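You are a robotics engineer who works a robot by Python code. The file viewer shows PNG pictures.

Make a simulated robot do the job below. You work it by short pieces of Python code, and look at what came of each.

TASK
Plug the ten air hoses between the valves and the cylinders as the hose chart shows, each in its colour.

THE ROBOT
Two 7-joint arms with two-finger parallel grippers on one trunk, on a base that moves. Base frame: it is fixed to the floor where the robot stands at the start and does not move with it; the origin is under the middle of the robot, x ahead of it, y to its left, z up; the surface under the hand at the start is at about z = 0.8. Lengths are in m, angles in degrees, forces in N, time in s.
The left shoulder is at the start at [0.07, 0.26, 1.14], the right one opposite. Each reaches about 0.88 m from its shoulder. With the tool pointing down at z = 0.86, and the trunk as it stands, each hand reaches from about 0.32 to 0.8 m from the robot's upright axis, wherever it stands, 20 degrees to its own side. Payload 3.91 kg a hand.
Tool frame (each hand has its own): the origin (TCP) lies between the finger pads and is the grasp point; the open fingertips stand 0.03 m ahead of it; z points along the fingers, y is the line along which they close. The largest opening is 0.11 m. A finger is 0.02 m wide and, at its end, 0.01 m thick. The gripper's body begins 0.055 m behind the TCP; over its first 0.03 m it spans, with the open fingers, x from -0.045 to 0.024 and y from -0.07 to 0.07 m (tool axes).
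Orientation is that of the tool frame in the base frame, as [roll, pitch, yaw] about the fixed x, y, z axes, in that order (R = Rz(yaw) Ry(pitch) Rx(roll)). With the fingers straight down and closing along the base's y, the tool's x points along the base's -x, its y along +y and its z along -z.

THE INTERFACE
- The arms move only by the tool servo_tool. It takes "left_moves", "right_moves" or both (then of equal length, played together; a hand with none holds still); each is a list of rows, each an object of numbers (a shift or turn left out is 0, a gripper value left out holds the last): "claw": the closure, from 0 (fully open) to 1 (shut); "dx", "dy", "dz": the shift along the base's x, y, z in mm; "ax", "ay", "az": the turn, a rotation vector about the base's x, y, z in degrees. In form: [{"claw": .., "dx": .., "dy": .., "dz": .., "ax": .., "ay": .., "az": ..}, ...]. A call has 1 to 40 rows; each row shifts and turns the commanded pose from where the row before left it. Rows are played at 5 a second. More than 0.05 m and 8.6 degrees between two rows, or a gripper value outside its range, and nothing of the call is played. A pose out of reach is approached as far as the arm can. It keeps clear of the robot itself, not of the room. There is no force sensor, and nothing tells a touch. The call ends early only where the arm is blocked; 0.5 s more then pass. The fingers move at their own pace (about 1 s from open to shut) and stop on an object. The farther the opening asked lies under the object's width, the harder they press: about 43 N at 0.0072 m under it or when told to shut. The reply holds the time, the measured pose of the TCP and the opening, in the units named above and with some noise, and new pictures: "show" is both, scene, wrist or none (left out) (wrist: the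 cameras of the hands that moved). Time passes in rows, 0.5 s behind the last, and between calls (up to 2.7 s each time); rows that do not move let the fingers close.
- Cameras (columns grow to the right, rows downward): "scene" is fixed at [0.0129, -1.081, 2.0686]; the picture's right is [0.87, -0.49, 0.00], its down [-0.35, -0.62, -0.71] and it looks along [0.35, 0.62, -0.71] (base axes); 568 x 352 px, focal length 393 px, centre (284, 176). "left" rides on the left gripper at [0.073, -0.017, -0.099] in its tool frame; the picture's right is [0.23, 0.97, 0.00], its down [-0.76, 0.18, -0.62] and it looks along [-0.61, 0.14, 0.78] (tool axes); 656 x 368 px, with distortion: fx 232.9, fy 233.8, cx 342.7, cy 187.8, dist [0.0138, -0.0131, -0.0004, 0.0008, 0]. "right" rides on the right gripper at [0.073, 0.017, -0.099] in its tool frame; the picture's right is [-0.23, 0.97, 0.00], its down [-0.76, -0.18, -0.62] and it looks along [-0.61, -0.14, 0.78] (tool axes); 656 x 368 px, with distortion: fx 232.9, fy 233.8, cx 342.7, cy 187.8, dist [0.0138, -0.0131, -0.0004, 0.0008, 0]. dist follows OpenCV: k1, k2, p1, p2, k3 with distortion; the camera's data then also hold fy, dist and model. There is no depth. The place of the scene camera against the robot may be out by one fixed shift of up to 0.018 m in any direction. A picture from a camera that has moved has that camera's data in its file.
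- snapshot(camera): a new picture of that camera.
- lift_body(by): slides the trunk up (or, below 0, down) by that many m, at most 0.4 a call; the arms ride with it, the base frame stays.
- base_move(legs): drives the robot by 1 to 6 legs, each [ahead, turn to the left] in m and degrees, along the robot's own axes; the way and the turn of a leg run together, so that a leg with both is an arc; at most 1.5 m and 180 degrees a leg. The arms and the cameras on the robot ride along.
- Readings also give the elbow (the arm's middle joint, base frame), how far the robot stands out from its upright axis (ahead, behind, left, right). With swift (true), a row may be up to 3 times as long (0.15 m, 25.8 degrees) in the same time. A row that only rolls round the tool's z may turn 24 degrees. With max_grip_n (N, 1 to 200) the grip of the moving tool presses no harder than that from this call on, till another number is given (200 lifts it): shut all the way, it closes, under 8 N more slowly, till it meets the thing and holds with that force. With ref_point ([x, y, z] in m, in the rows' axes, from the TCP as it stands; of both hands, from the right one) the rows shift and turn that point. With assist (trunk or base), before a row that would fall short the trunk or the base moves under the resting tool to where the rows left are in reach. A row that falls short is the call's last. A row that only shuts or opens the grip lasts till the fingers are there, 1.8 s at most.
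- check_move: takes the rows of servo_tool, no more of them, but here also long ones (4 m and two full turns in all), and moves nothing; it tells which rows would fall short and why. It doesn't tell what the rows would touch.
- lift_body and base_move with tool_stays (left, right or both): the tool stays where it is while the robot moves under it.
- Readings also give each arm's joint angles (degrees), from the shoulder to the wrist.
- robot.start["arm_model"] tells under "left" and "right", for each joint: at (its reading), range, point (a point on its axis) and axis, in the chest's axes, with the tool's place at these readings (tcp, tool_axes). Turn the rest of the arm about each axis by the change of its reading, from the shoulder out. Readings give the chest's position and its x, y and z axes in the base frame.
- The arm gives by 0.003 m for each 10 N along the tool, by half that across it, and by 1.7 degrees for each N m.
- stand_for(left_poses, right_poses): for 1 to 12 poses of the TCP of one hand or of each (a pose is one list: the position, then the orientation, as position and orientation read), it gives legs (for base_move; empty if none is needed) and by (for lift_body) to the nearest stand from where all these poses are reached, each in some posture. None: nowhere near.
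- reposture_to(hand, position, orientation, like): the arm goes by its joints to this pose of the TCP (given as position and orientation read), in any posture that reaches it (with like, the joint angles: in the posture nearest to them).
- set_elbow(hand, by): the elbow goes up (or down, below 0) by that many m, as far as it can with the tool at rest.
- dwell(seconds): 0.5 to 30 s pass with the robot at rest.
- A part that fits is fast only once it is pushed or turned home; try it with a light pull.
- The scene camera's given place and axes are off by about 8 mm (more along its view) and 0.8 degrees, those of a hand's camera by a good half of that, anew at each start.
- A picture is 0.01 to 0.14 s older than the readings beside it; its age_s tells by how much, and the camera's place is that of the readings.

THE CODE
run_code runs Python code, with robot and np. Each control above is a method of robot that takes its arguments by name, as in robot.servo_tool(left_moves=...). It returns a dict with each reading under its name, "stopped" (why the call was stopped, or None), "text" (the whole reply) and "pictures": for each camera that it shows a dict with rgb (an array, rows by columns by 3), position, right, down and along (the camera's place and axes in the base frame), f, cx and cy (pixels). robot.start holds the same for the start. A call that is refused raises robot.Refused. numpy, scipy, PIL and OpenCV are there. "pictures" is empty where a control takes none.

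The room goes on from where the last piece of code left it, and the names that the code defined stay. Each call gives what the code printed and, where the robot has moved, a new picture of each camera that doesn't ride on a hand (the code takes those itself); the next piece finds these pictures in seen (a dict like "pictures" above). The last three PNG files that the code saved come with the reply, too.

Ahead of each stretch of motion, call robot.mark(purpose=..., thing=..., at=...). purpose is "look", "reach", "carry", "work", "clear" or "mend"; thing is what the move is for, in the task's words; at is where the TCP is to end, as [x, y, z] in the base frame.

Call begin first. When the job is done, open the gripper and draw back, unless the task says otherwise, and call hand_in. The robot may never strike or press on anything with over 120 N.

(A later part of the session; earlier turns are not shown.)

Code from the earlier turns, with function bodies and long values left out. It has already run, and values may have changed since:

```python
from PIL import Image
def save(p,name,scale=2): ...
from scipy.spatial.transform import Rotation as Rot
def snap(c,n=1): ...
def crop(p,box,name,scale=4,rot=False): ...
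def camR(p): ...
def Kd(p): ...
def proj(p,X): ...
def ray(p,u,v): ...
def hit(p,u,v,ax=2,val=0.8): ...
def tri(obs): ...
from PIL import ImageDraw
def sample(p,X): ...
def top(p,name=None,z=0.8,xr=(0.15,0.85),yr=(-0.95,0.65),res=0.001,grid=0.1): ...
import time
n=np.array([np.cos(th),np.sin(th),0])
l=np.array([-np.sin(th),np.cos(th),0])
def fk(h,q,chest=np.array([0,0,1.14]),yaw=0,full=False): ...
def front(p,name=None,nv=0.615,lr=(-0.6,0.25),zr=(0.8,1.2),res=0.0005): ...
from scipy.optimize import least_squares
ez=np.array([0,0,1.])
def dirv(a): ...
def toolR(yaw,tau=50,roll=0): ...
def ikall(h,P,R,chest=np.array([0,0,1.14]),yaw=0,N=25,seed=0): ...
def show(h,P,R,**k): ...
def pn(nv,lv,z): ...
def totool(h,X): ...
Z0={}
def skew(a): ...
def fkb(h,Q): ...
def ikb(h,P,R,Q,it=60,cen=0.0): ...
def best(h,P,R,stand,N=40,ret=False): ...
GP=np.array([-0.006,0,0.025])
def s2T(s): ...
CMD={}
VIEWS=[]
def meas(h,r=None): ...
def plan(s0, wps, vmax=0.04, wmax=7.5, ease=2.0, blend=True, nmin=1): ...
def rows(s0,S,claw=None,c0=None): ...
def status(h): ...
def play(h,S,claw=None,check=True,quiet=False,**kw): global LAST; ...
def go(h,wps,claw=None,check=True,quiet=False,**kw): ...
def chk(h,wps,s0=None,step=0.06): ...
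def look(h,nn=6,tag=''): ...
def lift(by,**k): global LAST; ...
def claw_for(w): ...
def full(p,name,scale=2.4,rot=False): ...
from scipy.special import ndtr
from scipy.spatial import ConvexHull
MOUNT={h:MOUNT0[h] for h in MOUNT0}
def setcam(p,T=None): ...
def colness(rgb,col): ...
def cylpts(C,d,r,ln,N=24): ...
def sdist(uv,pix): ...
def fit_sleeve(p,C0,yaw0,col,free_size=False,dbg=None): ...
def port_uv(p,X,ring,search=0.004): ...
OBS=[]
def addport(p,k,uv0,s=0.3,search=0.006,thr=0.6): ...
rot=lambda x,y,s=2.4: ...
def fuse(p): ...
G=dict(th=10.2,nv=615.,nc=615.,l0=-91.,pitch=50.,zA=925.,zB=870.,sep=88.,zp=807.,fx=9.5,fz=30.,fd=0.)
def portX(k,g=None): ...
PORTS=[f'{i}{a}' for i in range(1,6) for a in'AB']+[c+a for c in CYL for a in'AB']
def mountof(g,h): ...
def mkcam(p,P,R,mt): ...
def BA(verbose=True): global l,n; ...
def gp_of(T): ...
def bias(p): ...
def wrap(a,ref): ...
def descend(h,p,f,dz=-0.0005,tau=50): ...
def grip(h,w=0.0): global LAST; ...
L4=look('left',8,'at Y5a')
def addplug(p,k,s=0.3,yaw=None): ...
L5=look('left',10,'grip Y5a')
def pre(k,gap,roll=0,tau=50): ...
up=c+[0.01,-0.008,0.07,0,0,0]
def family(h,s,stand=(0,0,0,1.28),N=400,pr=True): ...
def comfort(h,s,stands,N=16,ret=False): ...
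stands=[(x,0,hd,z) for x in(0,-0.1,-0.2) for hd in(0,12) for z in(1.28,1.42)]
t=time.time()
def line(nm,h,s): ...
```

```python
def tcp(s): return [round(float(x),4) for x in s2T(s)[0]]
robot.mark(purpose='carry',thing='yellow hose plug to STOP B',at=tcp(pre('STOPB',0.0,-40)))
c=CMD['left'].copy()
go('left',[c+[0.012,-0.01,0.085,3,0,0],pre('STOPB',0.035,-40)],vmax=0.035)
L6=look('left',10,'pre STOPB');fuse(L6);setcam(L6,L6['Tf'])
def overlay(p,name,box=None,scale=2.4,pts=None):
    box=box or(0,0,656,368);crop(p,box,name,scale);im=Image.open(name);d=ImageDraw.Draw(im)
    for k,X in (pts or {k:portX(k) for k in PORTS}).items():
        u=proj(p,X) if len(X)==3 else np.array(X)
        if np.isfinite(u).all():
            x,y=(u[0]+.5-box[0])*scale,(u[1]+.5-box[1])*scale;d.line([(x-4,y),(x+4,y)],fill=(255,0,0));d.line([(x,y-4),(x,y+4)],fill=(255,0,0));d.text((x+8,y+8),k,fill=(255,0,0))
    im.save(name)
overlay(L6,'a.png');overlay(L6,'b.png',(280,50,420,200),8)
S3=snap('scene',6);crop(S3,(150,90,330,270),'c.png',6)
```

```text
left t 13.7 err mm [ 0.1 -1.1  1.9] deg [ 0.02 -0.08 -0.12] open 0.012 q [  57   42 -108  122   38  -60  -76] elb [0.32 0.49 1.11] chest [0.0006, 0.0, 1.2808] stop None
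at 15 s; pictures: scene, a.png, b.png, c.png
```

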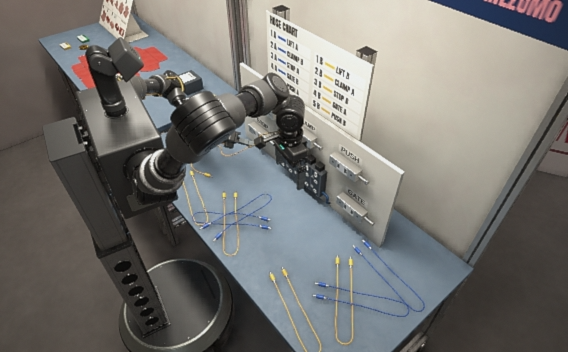

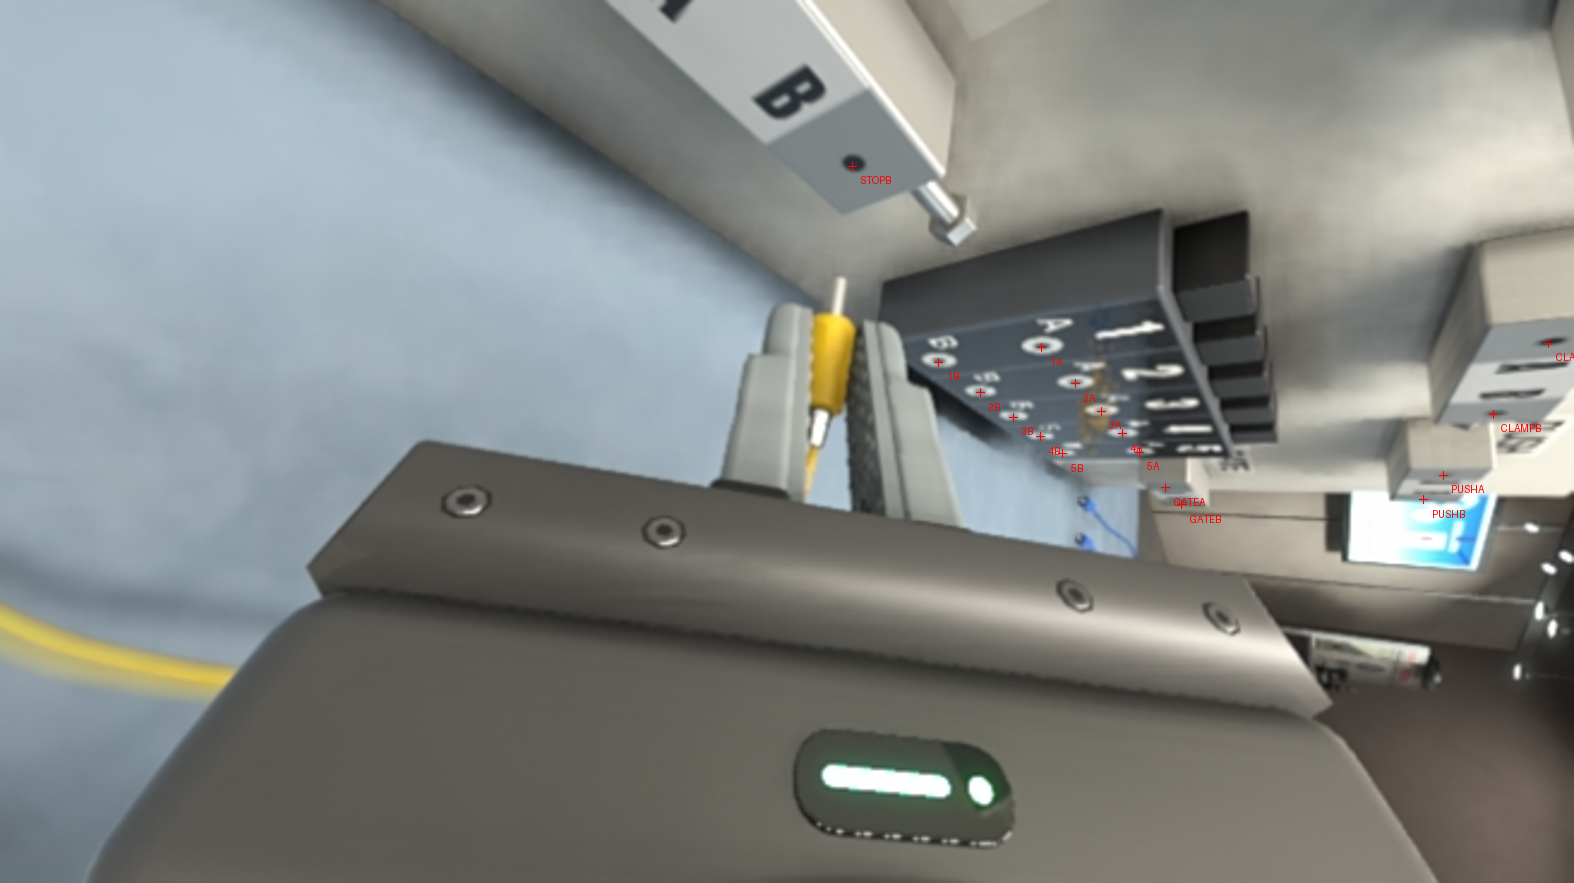

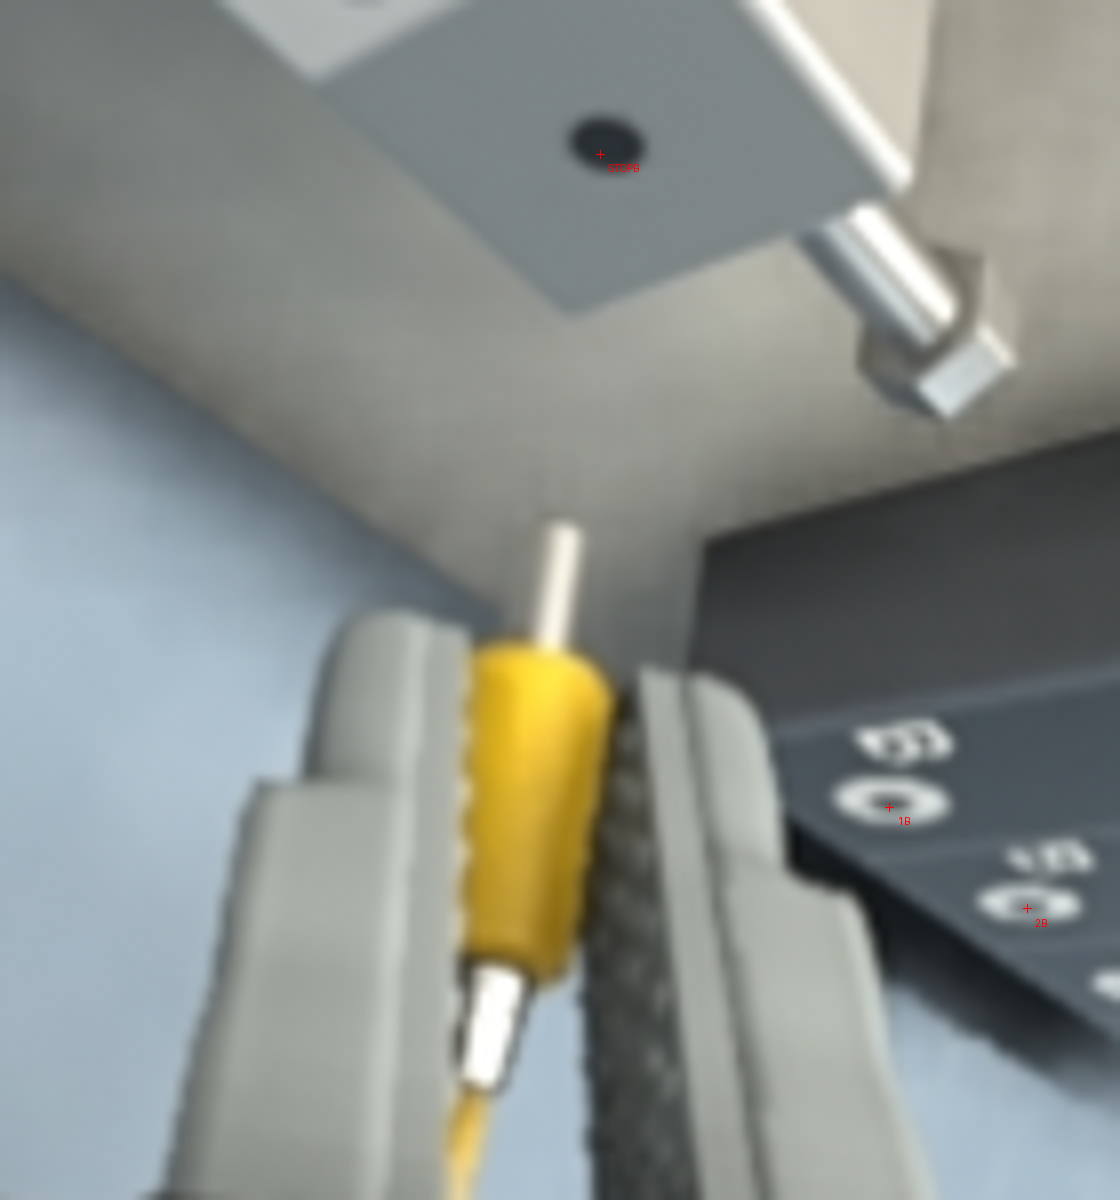

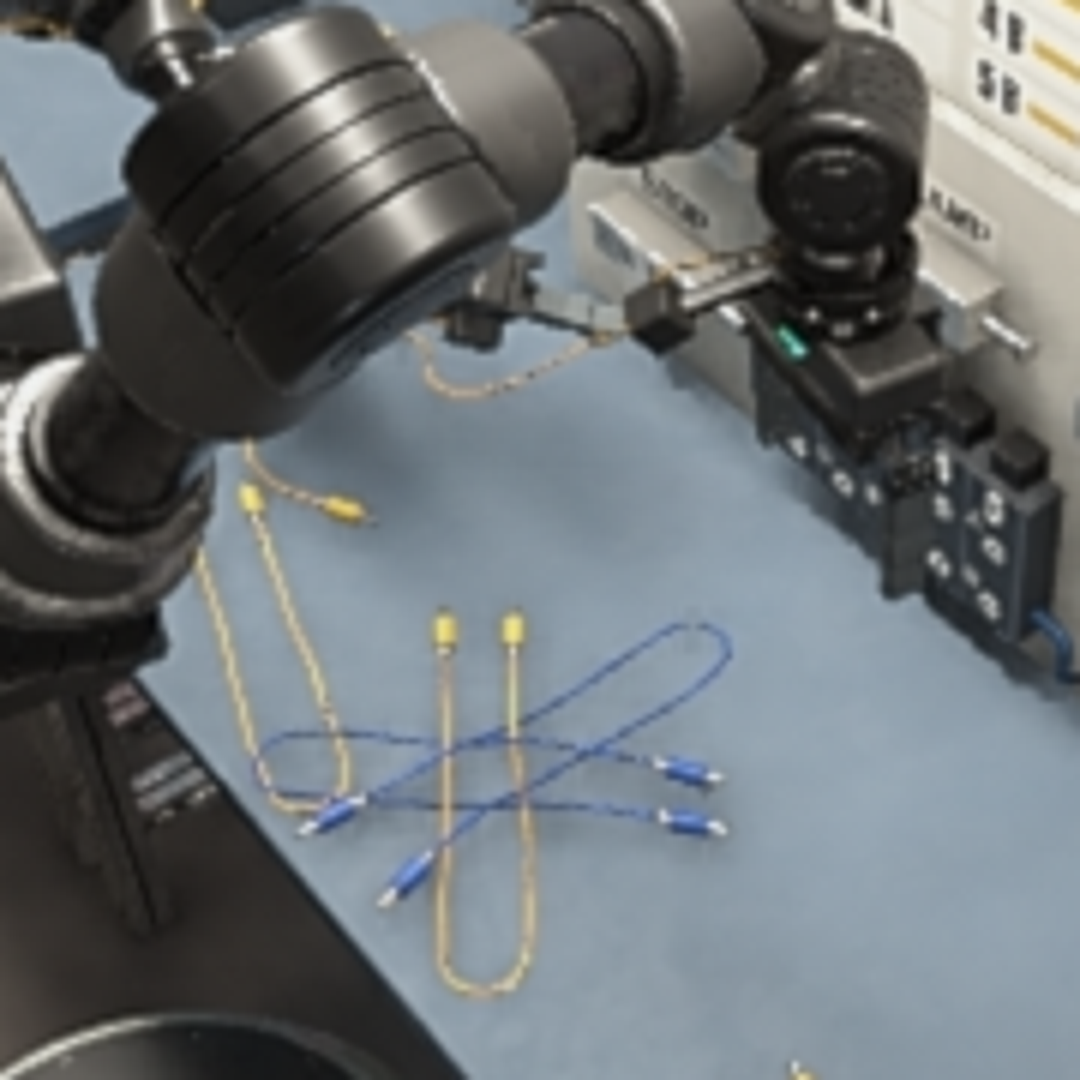

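```python
def autoports(p,ks,s=0.3,thr=0.7,search=0.005):
    out=[]
    for k in ks:
        X=portX(k);u=proj(p,X)
        if not np.isfinite(u).all() or not(6<u[0]<650 and 5<u[1]<360): continue
        uv,sc,Y=port_uv(p,X,k[0].isdigit(),search)
        if uv is not None and sc>thr: OBS.append((p['id'],k,uv,s));out.append(f'{k}{np.round(uv-u,1)}{sc:.2f}')
        else: out.append(k+' rej')
    print(p['id'],out)
autoports(L6,['STOPB'],0.15);autoports(L6,['1A','1B','2B','2A','3B','CLAMPA'],0.3)
DT=np.array([np.cos(np.radians(50)),0,np.sin(np.radians(50))]);UT=np.array([DT[2],0,-DT[0]]);YT=np.array([0,1.,0])
def toolcam(p): return mkcam(p,np.zeros(3),np.eye(3),MOUNT[p['h']])
def handplug(x):
    C=GP+(x[0]*DT+x[1]*YT+x[2]*UT)/1e3;d=DT+np.radians(x[3])*YT+np.radians(x[4])*UT;return C,d/np.linalg.norm(d)
def fit_hand(p,col,x0,sig=(9,3,0.02,1,0.02,0.01,0.01),finger=True,draw=None):
    c=toolcam(p);cn=colness(p['rgb'],col);H,W=cn.shape;V,U=np.mgrid[0:H,0:W];x0=np.array(x0,float);x=x0.copy();sg=-1 if p['h']=='left' else 1
    w=p['open']/2+0.0002
    fin=proj(c,np.array([[a,sg*b,z] for a in(-0.0105,0.0105) for b in(w,w+0.01) for z in(-0.03,0.0305)]))
    for mg in(5,3):
        C,d=handplug(x);uv=proj(c,cylpts(C,d,x[5]/1e3,x[6]/1e3));lo=uv.min(0)-8;hi=uv.max(0)+8
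        m=(U>=lo[0])&(U<=hi[0])&(V>=lo[1])&(V<=hi[1]);pix=np.c_[U[m],V[m]].astype(float);cc=cn[m];sd=sdist(uv,pix)
        fer=proj(c,cylpts(C-d*(x[6]/2e3+0.006),d,0.0047,0.012))
        ok=sdist(fer,pix)>1.5
        if finger: ok&=sdist(fin,pix)>2.0
        # local foreground and background levels
        inn=ok&(sd<-1.8)&(sd>-4);out=ok&(sd>2.2)&(sd<5.5);k=ok&(sd<mg)&(sd>-mg)
        def loc(mask):
            Wt=np.exp(-((pix[k][:,None]-pix[mask][None])**2).sum(2)/(2*2.5**2))+1e-12;return Wt@cc[mask]/Wt.sum(1)
        fg,bg=loc(inn),loc(out);mm=np.clip((cc[k]-bg)/np.maximum(fg-bg,15),-0.1,1.1);px=pix[k]
        def f(x):
            C,d=handplug(x);uv=proj(c,cylpts(C,d,x[5]/1e3,x[6]/1e3,48))
            return np.r_[(ndtr(-sdist(uv,px)/0.9)-mm)/0.25,(x-x0)/np.array(sig)]
        s=least_squares(f,x,loss='soft_l1');x=s.x
    if draw:
        box=(300,90,390,195) if sg<0 else (296,90,386,195);sc=10;crop(p,box,draw,sc);im=Image.open(draw);dr=ImageDraw.Draw(im);C,d=handplug(x)
        for pts in(cylpts(C,d,x[5]/1e3,x[6]/1e3,48),cylpts(C+d*(x[6]/2e3+PIN/2),d,0.003,PIN,48)):
            uv=proj(c,pts);hv=uv[ConvexHull(uv).vertices];q=[tuple((a+.5-box[:2])*sc) for a in hv];dr.line(q+q[:1],fill=(255,0,0))
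        im.save(draw)
    return x,np.sqrt(np.mean(s.fun[:-7]**2))*0.25
PIN=0.014
BA()
P,R=L4['Tb'];v=R.T@(np.array([G['xY5a'],G['yY5a'],G['zp']])/1e3-P)-GP;x4=np.array([v@DT,v@YT,v@UT])*1e3;print('from table',x4)
print(fit_hand(L4,'y',[*x4,0,0,7,24],sig=(9,3,0.02,2,0.02,1,2),finger=False,draw='a.png'))
print(fit_hand(L5,'y',[*x4,0,0,7,24],sig=(9,3,0.02,2,0.02,1,2),draw='b.png'))
print(fit_hand(L6,'y',[*x4,0,0,7,24],sig=(9,3,0.02,2,0.02,1,2),draw='c.png'))
```

```text
8 ['STOPB[ 0.8 -1.1]1.00']
8 ['1A[ 0.3 -0.7]0.95', '1B[ 0.2 -0.7]0.92', '2B[ 0.2 -0.6]0.84', '2A[ 0.4 -0.6]0.90', '3B[ 0.3 -0.4]0.79', 'CLAMPA rej']
th=10.02±0.12 nv=621.34±0.51 nc=621.20±0.47 l0=-92.20±1.10 pitch=51.93±0.12 zA=924.78±0.89 zB=869.81±0.92 sep=90.05±0.28 zp=808.02±1.01 fx=9.48±0.16 fz=29.16±0.92 fd=0.71±0.26 lLIFT=36.75±1.15 zLIFT=1089.89±1.06 lCLAMP=-192.82±0.94 zCLAMP=1089.77±0.87 lPUSH=-422.76±1.15 zPUSH=1089.40±0.94 lSTOP=97.00±1.18 zSTOP=919.49±0.82 lGATE=-482.88±1.30 zGATE=919.24±0.97 left0=-0.57±0.52 left1=-1.48±0.29 left2=-8.03±1.15 left3=-0.71±0.08 left4=-0.00±0.08 left5=0.06±0.09 right0=-3.40±0.51 right1=1.99±0.41 right2=4.25±1.17 right3=-0.35±0.13 right4=-0.05±0.13 right5=0.15±0.08
0 rms 0.31 e [ 0.17  0.   -0.17  0.    0.   -0.  ] []
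1 rms 0.23 e [-0.47 -0.09  0.08 -0.01  0.02 -0.01] []
2 rms 0.32 e [ 0.17  0.32  0.52  0.01 -0.05  0.01] []
3 rms 0.27 e [ 0.36  0.14 -0.36  0.01 -0.02  0.  ] []
4 rms 0.28 e [ 0.07 -0.43  0.13 -0.03 -0.01 -0.02] []
5 rms 0.15 e [-0.09 -0.04  0.05 -0.01  0.    0.01] []
6 rms 0.25 e [-0.22  0.03 -0.05  0.    0.   -0.  ] []
8 rms 0.15 e [-0.02  0.03 -0.13  0.01  0.01  0.01] []
fing [ 0.1 -1.3 -0.3  0.2 -0.   0.  -0.   0.1 -0.2  0.5 -0.3 -0.   0.1  0.3  0.5 -0.3 -0.3 -0.5  0.2  0.3 -0.1 -0.4 -0.4  0.   0.3  0.5]
from table [ 2.5089 -0.7085  0.4343]
(array([ 2.4725, -0.6648,  0.4343, -0.1895, -0.0002,  6.8055, 23.68  ]), np.float64(0.05834963346541039))
(array([ 2.1645, -0.6793,  0.4343,  0.3889, -0.0001,  7.1707, 23.6901]), np.float64(0.06747865598938059))
(array([ 2.3799, -0.406 ,  0.4343,  0.5757, -0.0001,  6.9856, 23.2259]), np.float64(0.06246418432960143))
at 15 s; pictures: a.png, b.png, c.png
```

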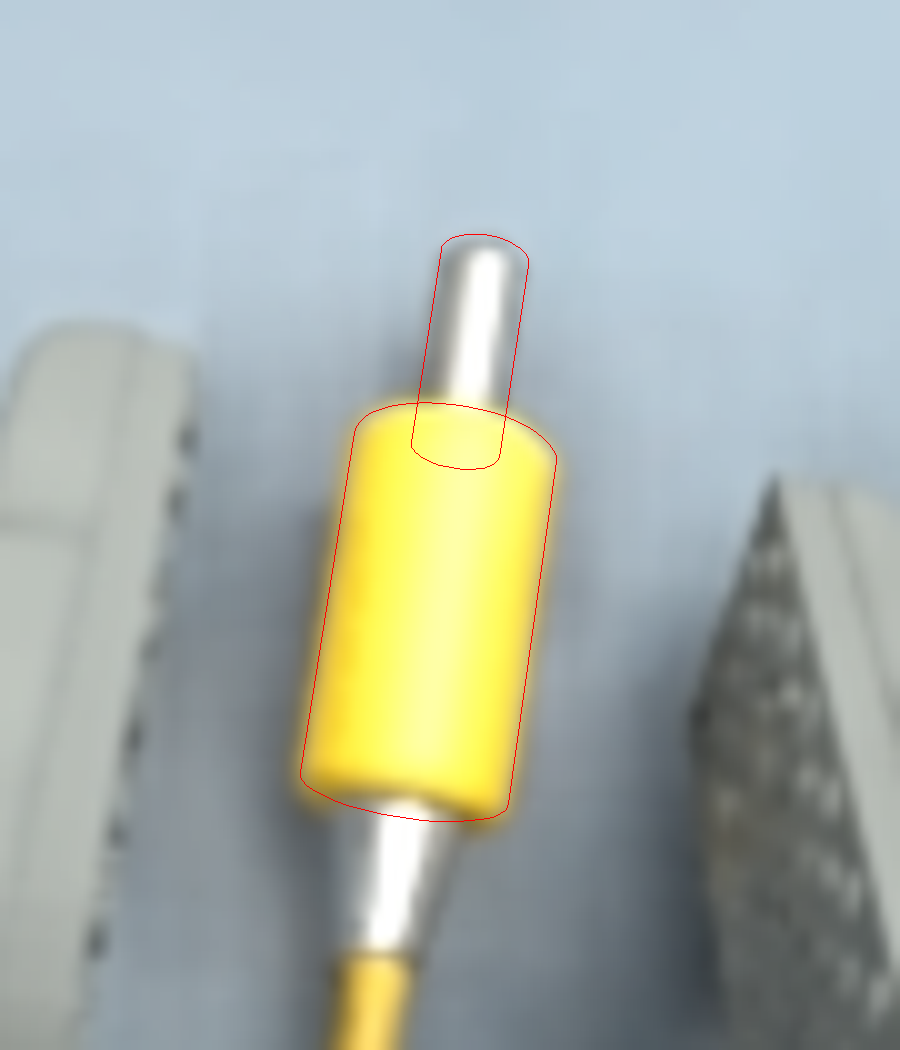

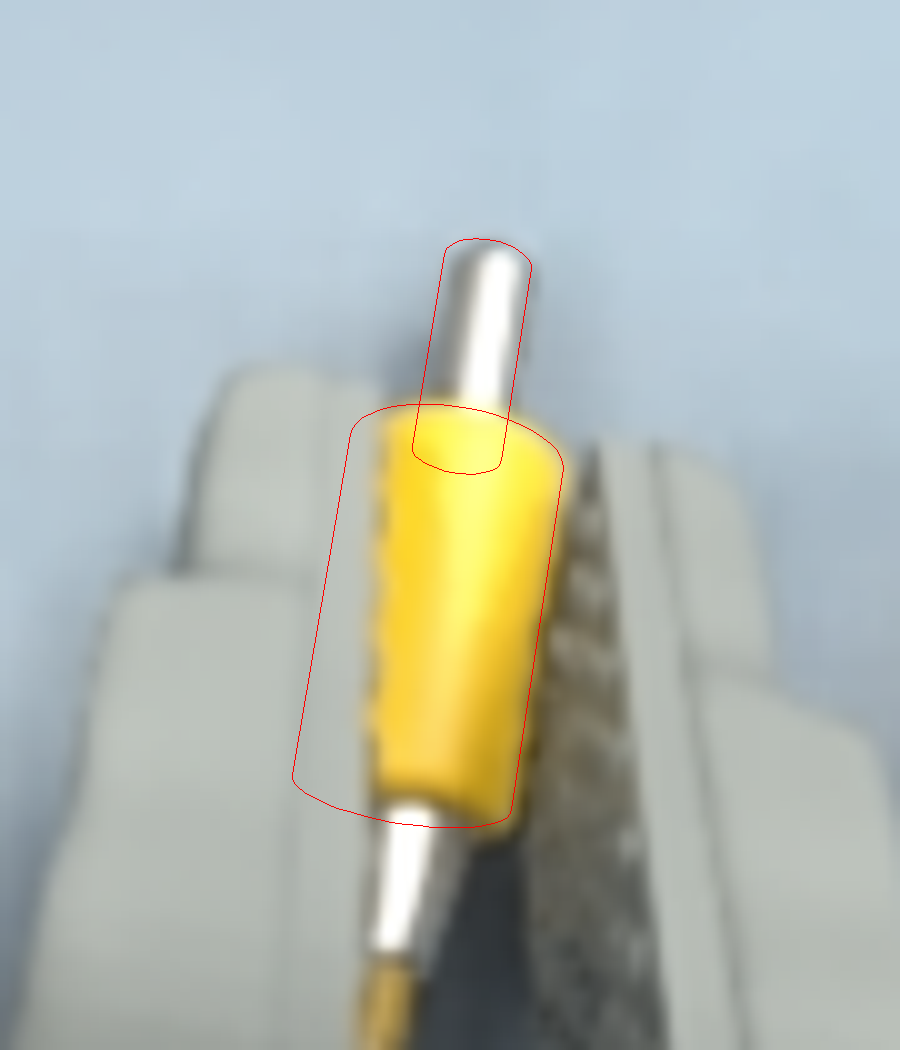

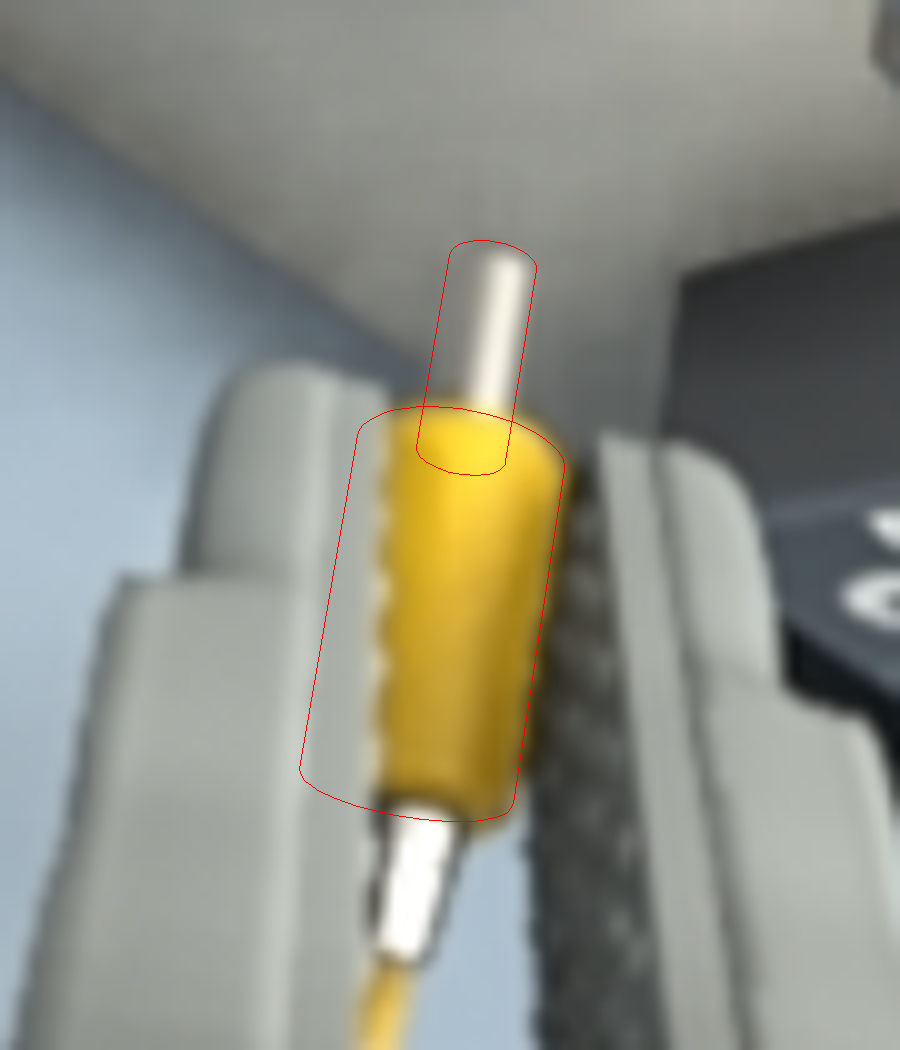

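```python
SR,SL=0.0069,0.024
HX={'left':np.array([2.35,-0.25,0.43,0.2,0,6.8,23.7])}
def tipof(p,x=None):
    x=HX[p['h']] if x is None else x;P,R=p.get('Tb',p['Tf']);C,d=handplug(x);return P+R@(C+d*(0.012+PIN)),R@d
def report(p,k):
    t,d=tipof(p);e=(portX(k)-t)*1e3;print(k,'port-tip  n %.2f  l %.2f  z %.2f'%(e@n,e@l,e[2]),' axis l %.2f z %.2f deg'%(np.degrees(d@l),np.degrees(d[2])));return e/1e3
e=report(L6,'STOPB')
s=CMD['left'].copy();s1=s.copy();s1[:3]+=e-n*0.018;s2=s.copy();s2[:3]+=e-n*0.004
go('left',[s1,s2],vmax=0.012)
L7=look('left',10,'near STOPB');fuse(L7);setcam(L7,L7['Tf'])
autoports(L7,['STOPB'],0.2);autoports(L7,['1A','1B','2B','2A'],0.3)
overlay(L7,'a.png');overlay(L7,'b.png',(305,80,395,170),12,pts={'p':portX('STOPB'),'t':tipof(L7)[0]})
report(L7,'STOPB')
```

```text
STOPB port-tip  n 36.86  l 0.27  z -0.35  axis l -0.34 z 0.23 deg
left t 16.4 err mm [ 0.1 -0.3  0. ] deg [ 0.09 -0.15 -0.12] open 0.012 q [  61   43 -108  117   24  -57  -63] elb [0.33 0.5  1.13] chest [-0.0001, -0.0001, 1.2789] stop None
9 ['STOPB[-0.9 -1.6]0.97']
9 ['1A[-0.4 -0.9]0.89', '1B rej', '2B[-0.3 -0.7]0.80', '2A[-0.2 -0.7]0.84']
STOPB port-tip  n 3.85  l -0.31  z 1.16  axis l -0.34 z 0.33 deg
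at 17 s; pictures: scene, a.png, b.png
```

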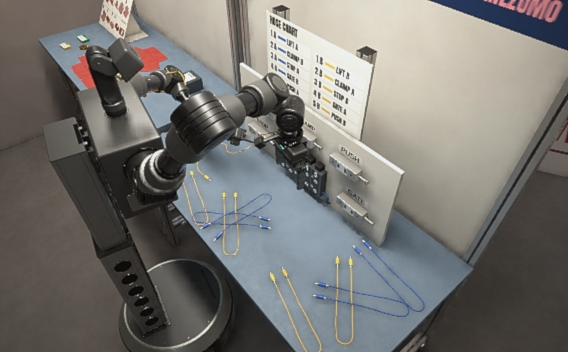

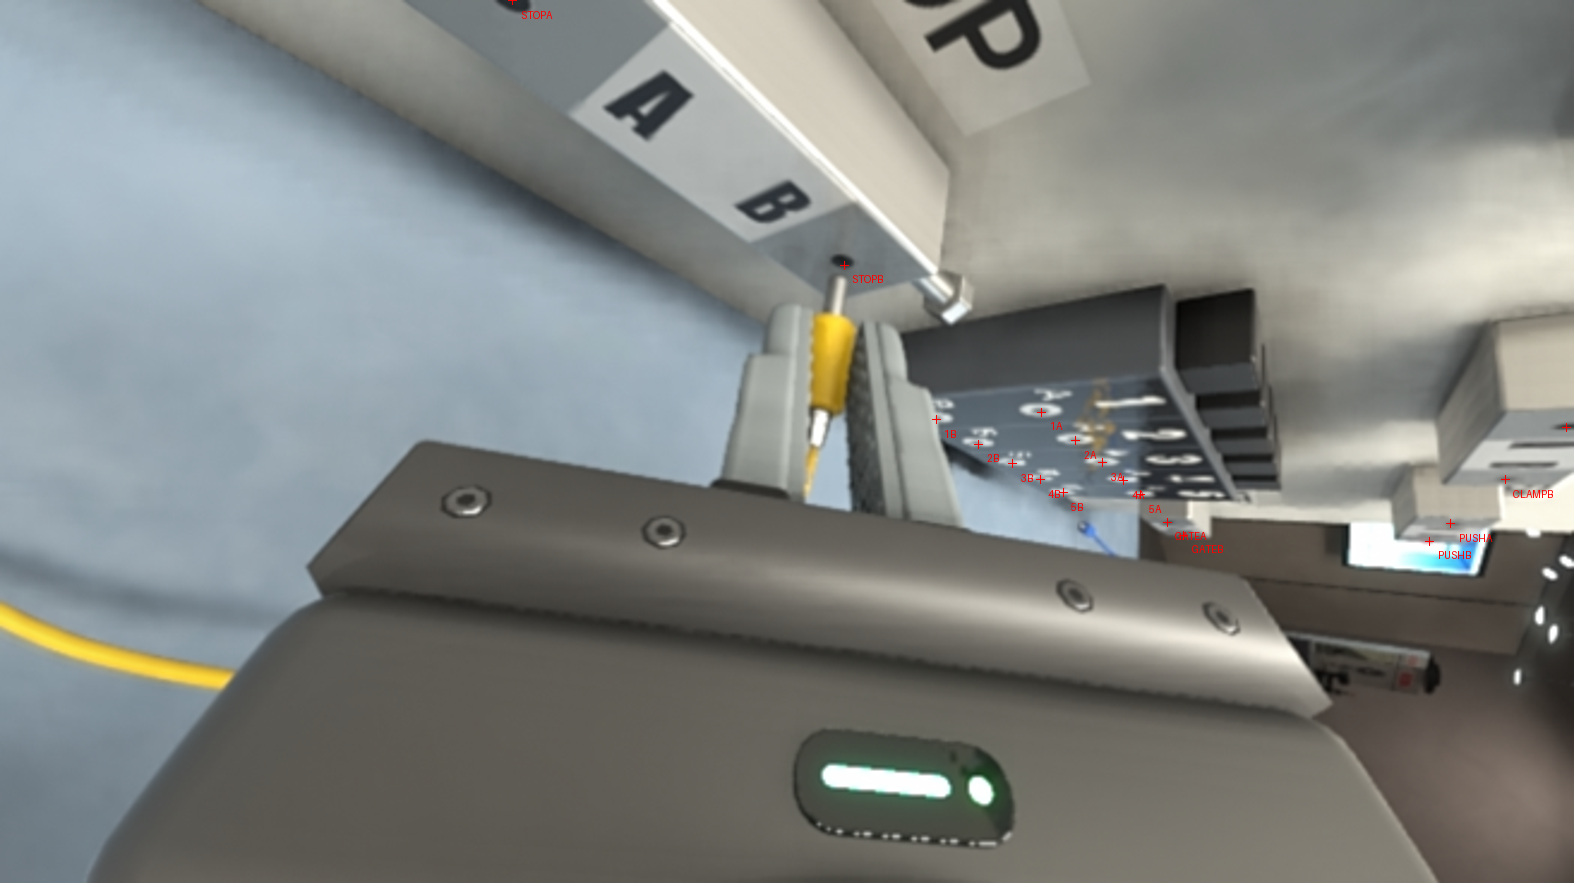

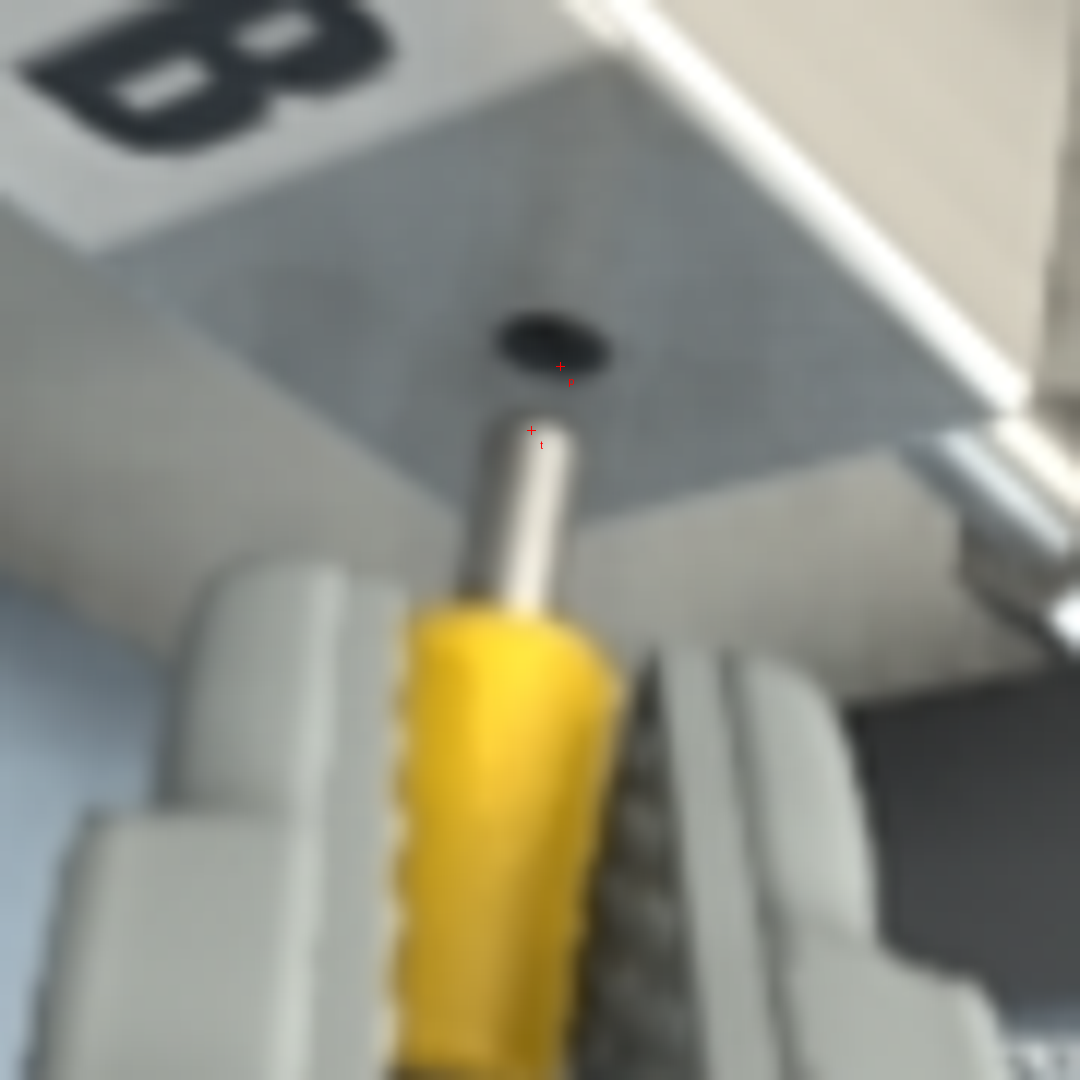

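```python
BA()
for p in VIEWS:
    if p['h']=='left' and 'Tb' in p: print(p['id'],(gp_of(p['Tb'])-p['s'][:3])*1e3,(gp_of(p['Tf'])-p['s'][:3])*1e3)
report(L6,'STOPB');report(L7,'STOPB');print((L7['s']-L6['s'])[:3]@np.c_[n,l,ez]*1e3)
```

```text
th=10.01±0.11 nv=621.54±0.48 nc=621.47±0.45 l0=-92.17±1.08 pitch=51.97±0.11 zA=924.72±0.77 zB=869.65±0.82 sep=90.09±0.28 zp=807.89±0.97 fx=9.46±0.16 fz=28.56±0.83 fd=0.66±0.26 lLIFT=36.89±1.13 zLIFT=1089.92±0.99 lCLAMP=-192.82±0.93 zCLAMP=1089.85±0.78 lPUSH=-422.86±1.13 zPUSH=1089.57±0.86 lSTOP=97.22±1.14 zSTOP=919.21±0.73 lGATE=-483.10±1.28 zGATE=919.23±0.91 left0=-0.74±0.50 left1=-1.46±0.28 left2=-8.49±1.02 left3=-0.68±0.08 left4=0.01±0.08 left5=0.05±0.09 right0=-3.56±0.50 right1=2.05±0.41 right2=3.78±1.07 right3=-0.33±0.12 right4=-0.09±0.12 right5=0.13±0.08
1 rms 0.23 e [-0.47 -0.13  0.05 -0.01  0.02 -0.01] []
2 rms 0.32 e [ 0.19  0.36  0.56  0.01 -0.06  0.01] []
3 rms 0.27 e [ 0.39  0.14 -0.32  0.01 -0.03  0.  ] []
4 rms 0.28 e [ 0.04 -0.42  0.15 -0.04 -0.   -0.02] []
5 rms 0.14 e [-0.06 -0.02  0.03 -0.01  0.    0.01] []
6 rms 0.21 e [-0.18  0.05 -0.05  0.    0.   -0.  ] []
8 rms 0.19 e [ 0.13  0.46 -0.2   0.01  0.01  0.02] []
9 rms 0.2 e [-0.25 -0.5   0.08  0.    0.   -0.01] []
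fing [ 0.1 -1.3 -0.3  0.2 -0.  -0.   0.   0.1 -0.3  0.5 -0.3 -0.1  0.1  0.2  0.5 -0.3 -0.3 -0.5  0.2  0.3 -0.  -0.4 -0.5 -0.   0.2  0.5]
0 [-0.1441 -0.7288 -0.0441] [-0.3064 -0.7535  0.1561]
2 [ 0.9582 -0.8622 -1.6688] [ 0.7402 -1.2232 -2.2332]
4 [ 0.3379 -0.8188 -1.1326] [ 0.2995 -0.3841 -1.2849]
5 [-0.1941  0.0013 -1.0286] [-0.1364  0.0189 -1.0573]
6 [ 0.3503 -1.5945 -1.0391] [ 0.5276 -1.6442 -0.9875]
8 [ 0.1757 -0.0681  0.596 ] [ 0.041  -0.5356  0.8026]
9 [-0.1425 -0.6629 -0.4625] [ 0.1111 -0.1648 -0.542 ]
STOPB port-tip  n 36.90  l 0.03  z -0.55  axis l -0.32 z 0.23 deg
STOPB port-tip  n 4.46  l 0.30  z 0.81  axis l -0.34 z 0.32 deg
[32.8625  0.2743 -0.3474]
at 17 s; pictures: none, as the robot has not moved
```

```python
e=report(L7,'STOPB');s=CMD['left'].copy()
def along(s,e,depths):
    out=[]
    for dd in depths: a=s.copy();a[:3]+=e+n*dd/1e3;out.append(a)
    return np.array(out)
robot.mark(purpose='work',thing='press yellow plug into STOP B',at=tcp(along(s,e,[14])[0]))
play('left',along(s,e,[-3,-1.5,0,1.5,3.5,6,9,12,14,16]))
L8=look('left',8,'in STOPB');fuse(L8);setcam(L8,L8['Tf'])
overlay(L8,'a.png');overlay(L8,'b.png',(305,80,395,190),10,pts={'p':portX('STOPB'),'t':tipof(L8)[0]})
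report(L8,'STOPB')
```

```text
STOPB port-tip  n 4.46  l 0.30  z 0.81  axis l -0.34 z 0.32 deg
left t 19.3 err mm [-15.3  -2.1   1.1] deg [ 0.02  0.93 -1.3 ] open 0.012 q [  63   44 -106  116   16  -54  -56] elb [0.33 0.5  1.14] chest [-0.004, -0.0011, 1.2799] stop None
STOPB port-tip  n -0.81  l -0.66  z -0.53  axis l -1.51 z -0.80 deg
at 19 s; pictures: scene, a.png, b.png
```

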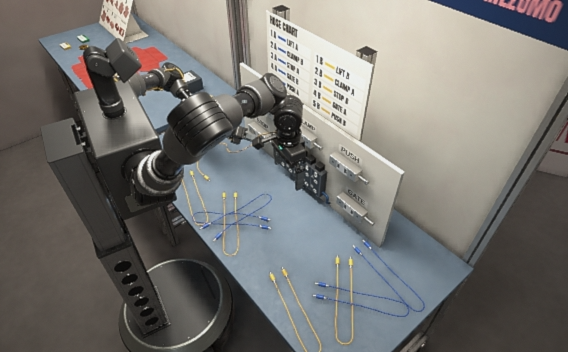

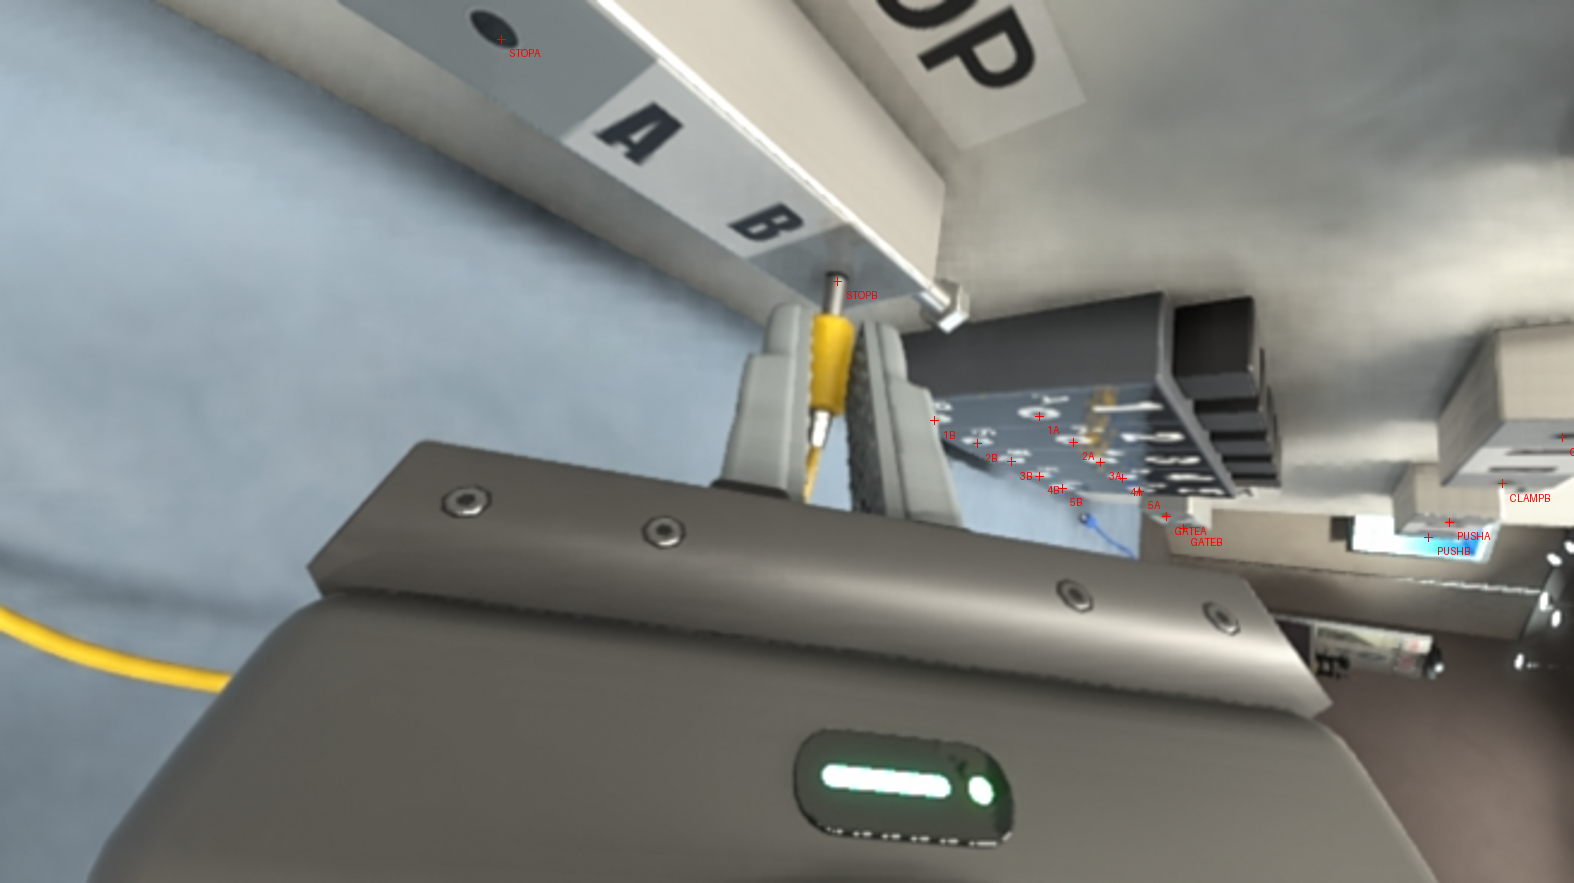

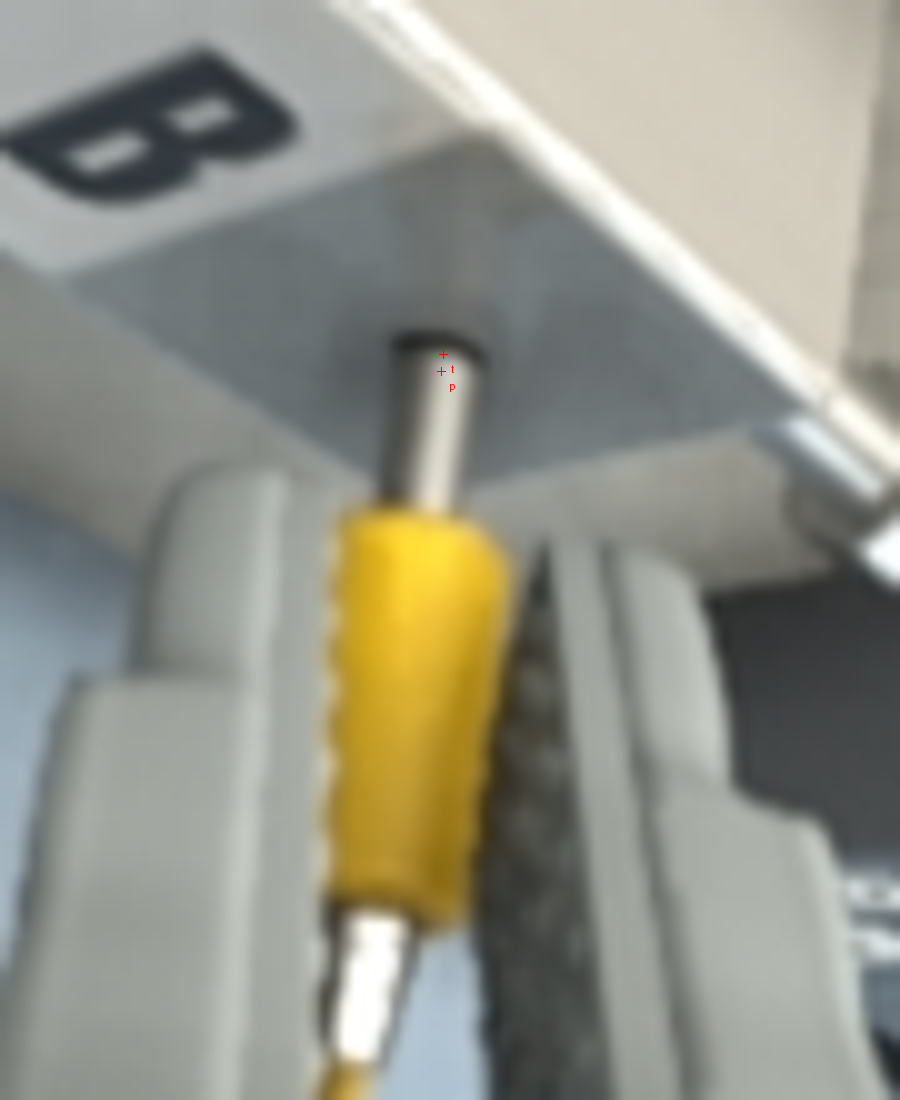

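```python
robot.mark(purpose='mend',thing='ease off, pin at the mouth of STOP B',at=tcp(along(s,e,[1])[0]))
play('left',along(s,e,[11,6,2.5,1]))
L9=look('left',10,'touch STOPB');fuse(L9);setcam(L9,L9['Tf'])
for p in(L8,L9):
    autoports(p,['STOPA'],0.25,search=0.007);autoports(p,['1A','2B','2A'],0.4)
BA()
report(L7,'STOPB');report(L8,'STOPB');report(L9,'STOPB')
def ringov(p,k,name,box=(325,95,375,145),sc=20):
    crop(p,box,name,sc);im=Image.open(name);dr=ImageDraw.Draw(im);t=np.linspace(0,2*np.pi,60)
    tp,d=tipof(p)
    for X,r,col in((portX(k),0.0034,(255,0,0)),(tp,0.00275,(0,255,0))):
        uv=proj(p,X+r*(np.cos(t)[:,None]*l+np.sin(t)[:,None]*ez));dr.line([tuple((a+.5-box[:2])*sc) for a in uv],fill=col)
    im.save(name)
ringov(L7,'STOPB','a.png');ringov(L8,'STOPB','b.png');ringov(L9,'STOPB','c.png')
```

```text
left t 20.5 err mm [-0.6 -0.9 -0.7] deg [ 0.08 -0.02 -0.17] open 0.012 q [  62   43 -107  116   22  -56  -61] elb [0.33 0.5  1.13] chest [0.0007, 0.0004, 1.28] stop None
10 ['STOPA rej']
10 ['1A[-0.1 -1.1]0.85', '2B rej', '2A[ 0.1 -0.9]0.81']
11 ['STOPA rej']
11 ['1A[-0.9 -0.2]0.89', '2B[-0.7 -0.2]0.77', '2A[-0.8 -0.2]0.80']
th=10.01±0.11 nv=621.76±0.46 nc=621.65±0.43 l0=-92.19±1.07 pitch=52.00±0.11 zA=924.50±0.71 zB=869.37±0.76 sep=90.13±0.28 zp=807.70±0.95 fx=9.45±0.16 fz=28.27±0.78 fd=0.61±0.26 lLIFT=36.95±1.12 zLIFT=1089.83±0.96 lCLAMP=-192.88±0.92 zCLAMP=1089.78±0.73 lPUSH=-422.98±1.12 zPUSH=1089.56±0.82 lSTOP=97.28±1.13 zSTOP=918.95±0.68 lGATE=-483.30±1.26 zGATE=919.12±0.87 left0=-0.85±0.50 left1=-1.43±0.27 left2=-8.66±0.96 left3=-0.67±0.07 left4=0.01±0.07 left5=0.05±0.09 right0=-3.66±0.50 right1=2.09±0.41 right2=3.62±1.02 right3=-0.32±0.12 right4=-0.11±0.12 right5=0.12±0.08
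3 rms 0.28 e [ 0.4   0.14 -0.3   0.01 -0.03  0.  ] []
4 rms 0.28 e [ 0.04 -0.42  0.16 -0.04 -0.   -0.02] []
5 rms 0.13 e [-0.04  0.    0.01 -0.01  0.    0.02] []
6 rms 0.2 e [-0.15  0.07 -0.05  0.    0.   -0.  ] []
8 rms 0.19 e [ 0.25  0.65 -0.33  0.01  0.01  0.03] []
9 rms 0.21 e [-0.09 -0.27 -0.04  0.01  0.01  0.  ] []
10 rms 0.44 e [-0.48 -0.15 -0.13  0.01  0.01 -0.03] []
11 rms 0.24 e [ 0.09 -0.12  0.47 -0.03 -0.01  0.  ] []
fing [ 0.1 -1.3 -0.3  0.2 -0.  -0.   0.1  0.1 -0.3  0.5 -0.3 -0.1  0.   0.2  0.5 -0.3 -0.3 -0.5  0.3  0.3  0.  -0.4 -0.5 -0.   0.2  0.5]
STOPB port-tip  n 4.44  l 0.13  z 0.67  axis l -0.33 z 0.32 deg
STOPB port-tip  n -0.12  l -0.55  z -0.65  axis l -1.54 z -0.80 deg
STOPB port-tip  n 0.09  l -0.40  z -0.63  axis l -0.36 z 0.15 deg
at 20 s; pictures: scene, a.png, b.png, c.png
```

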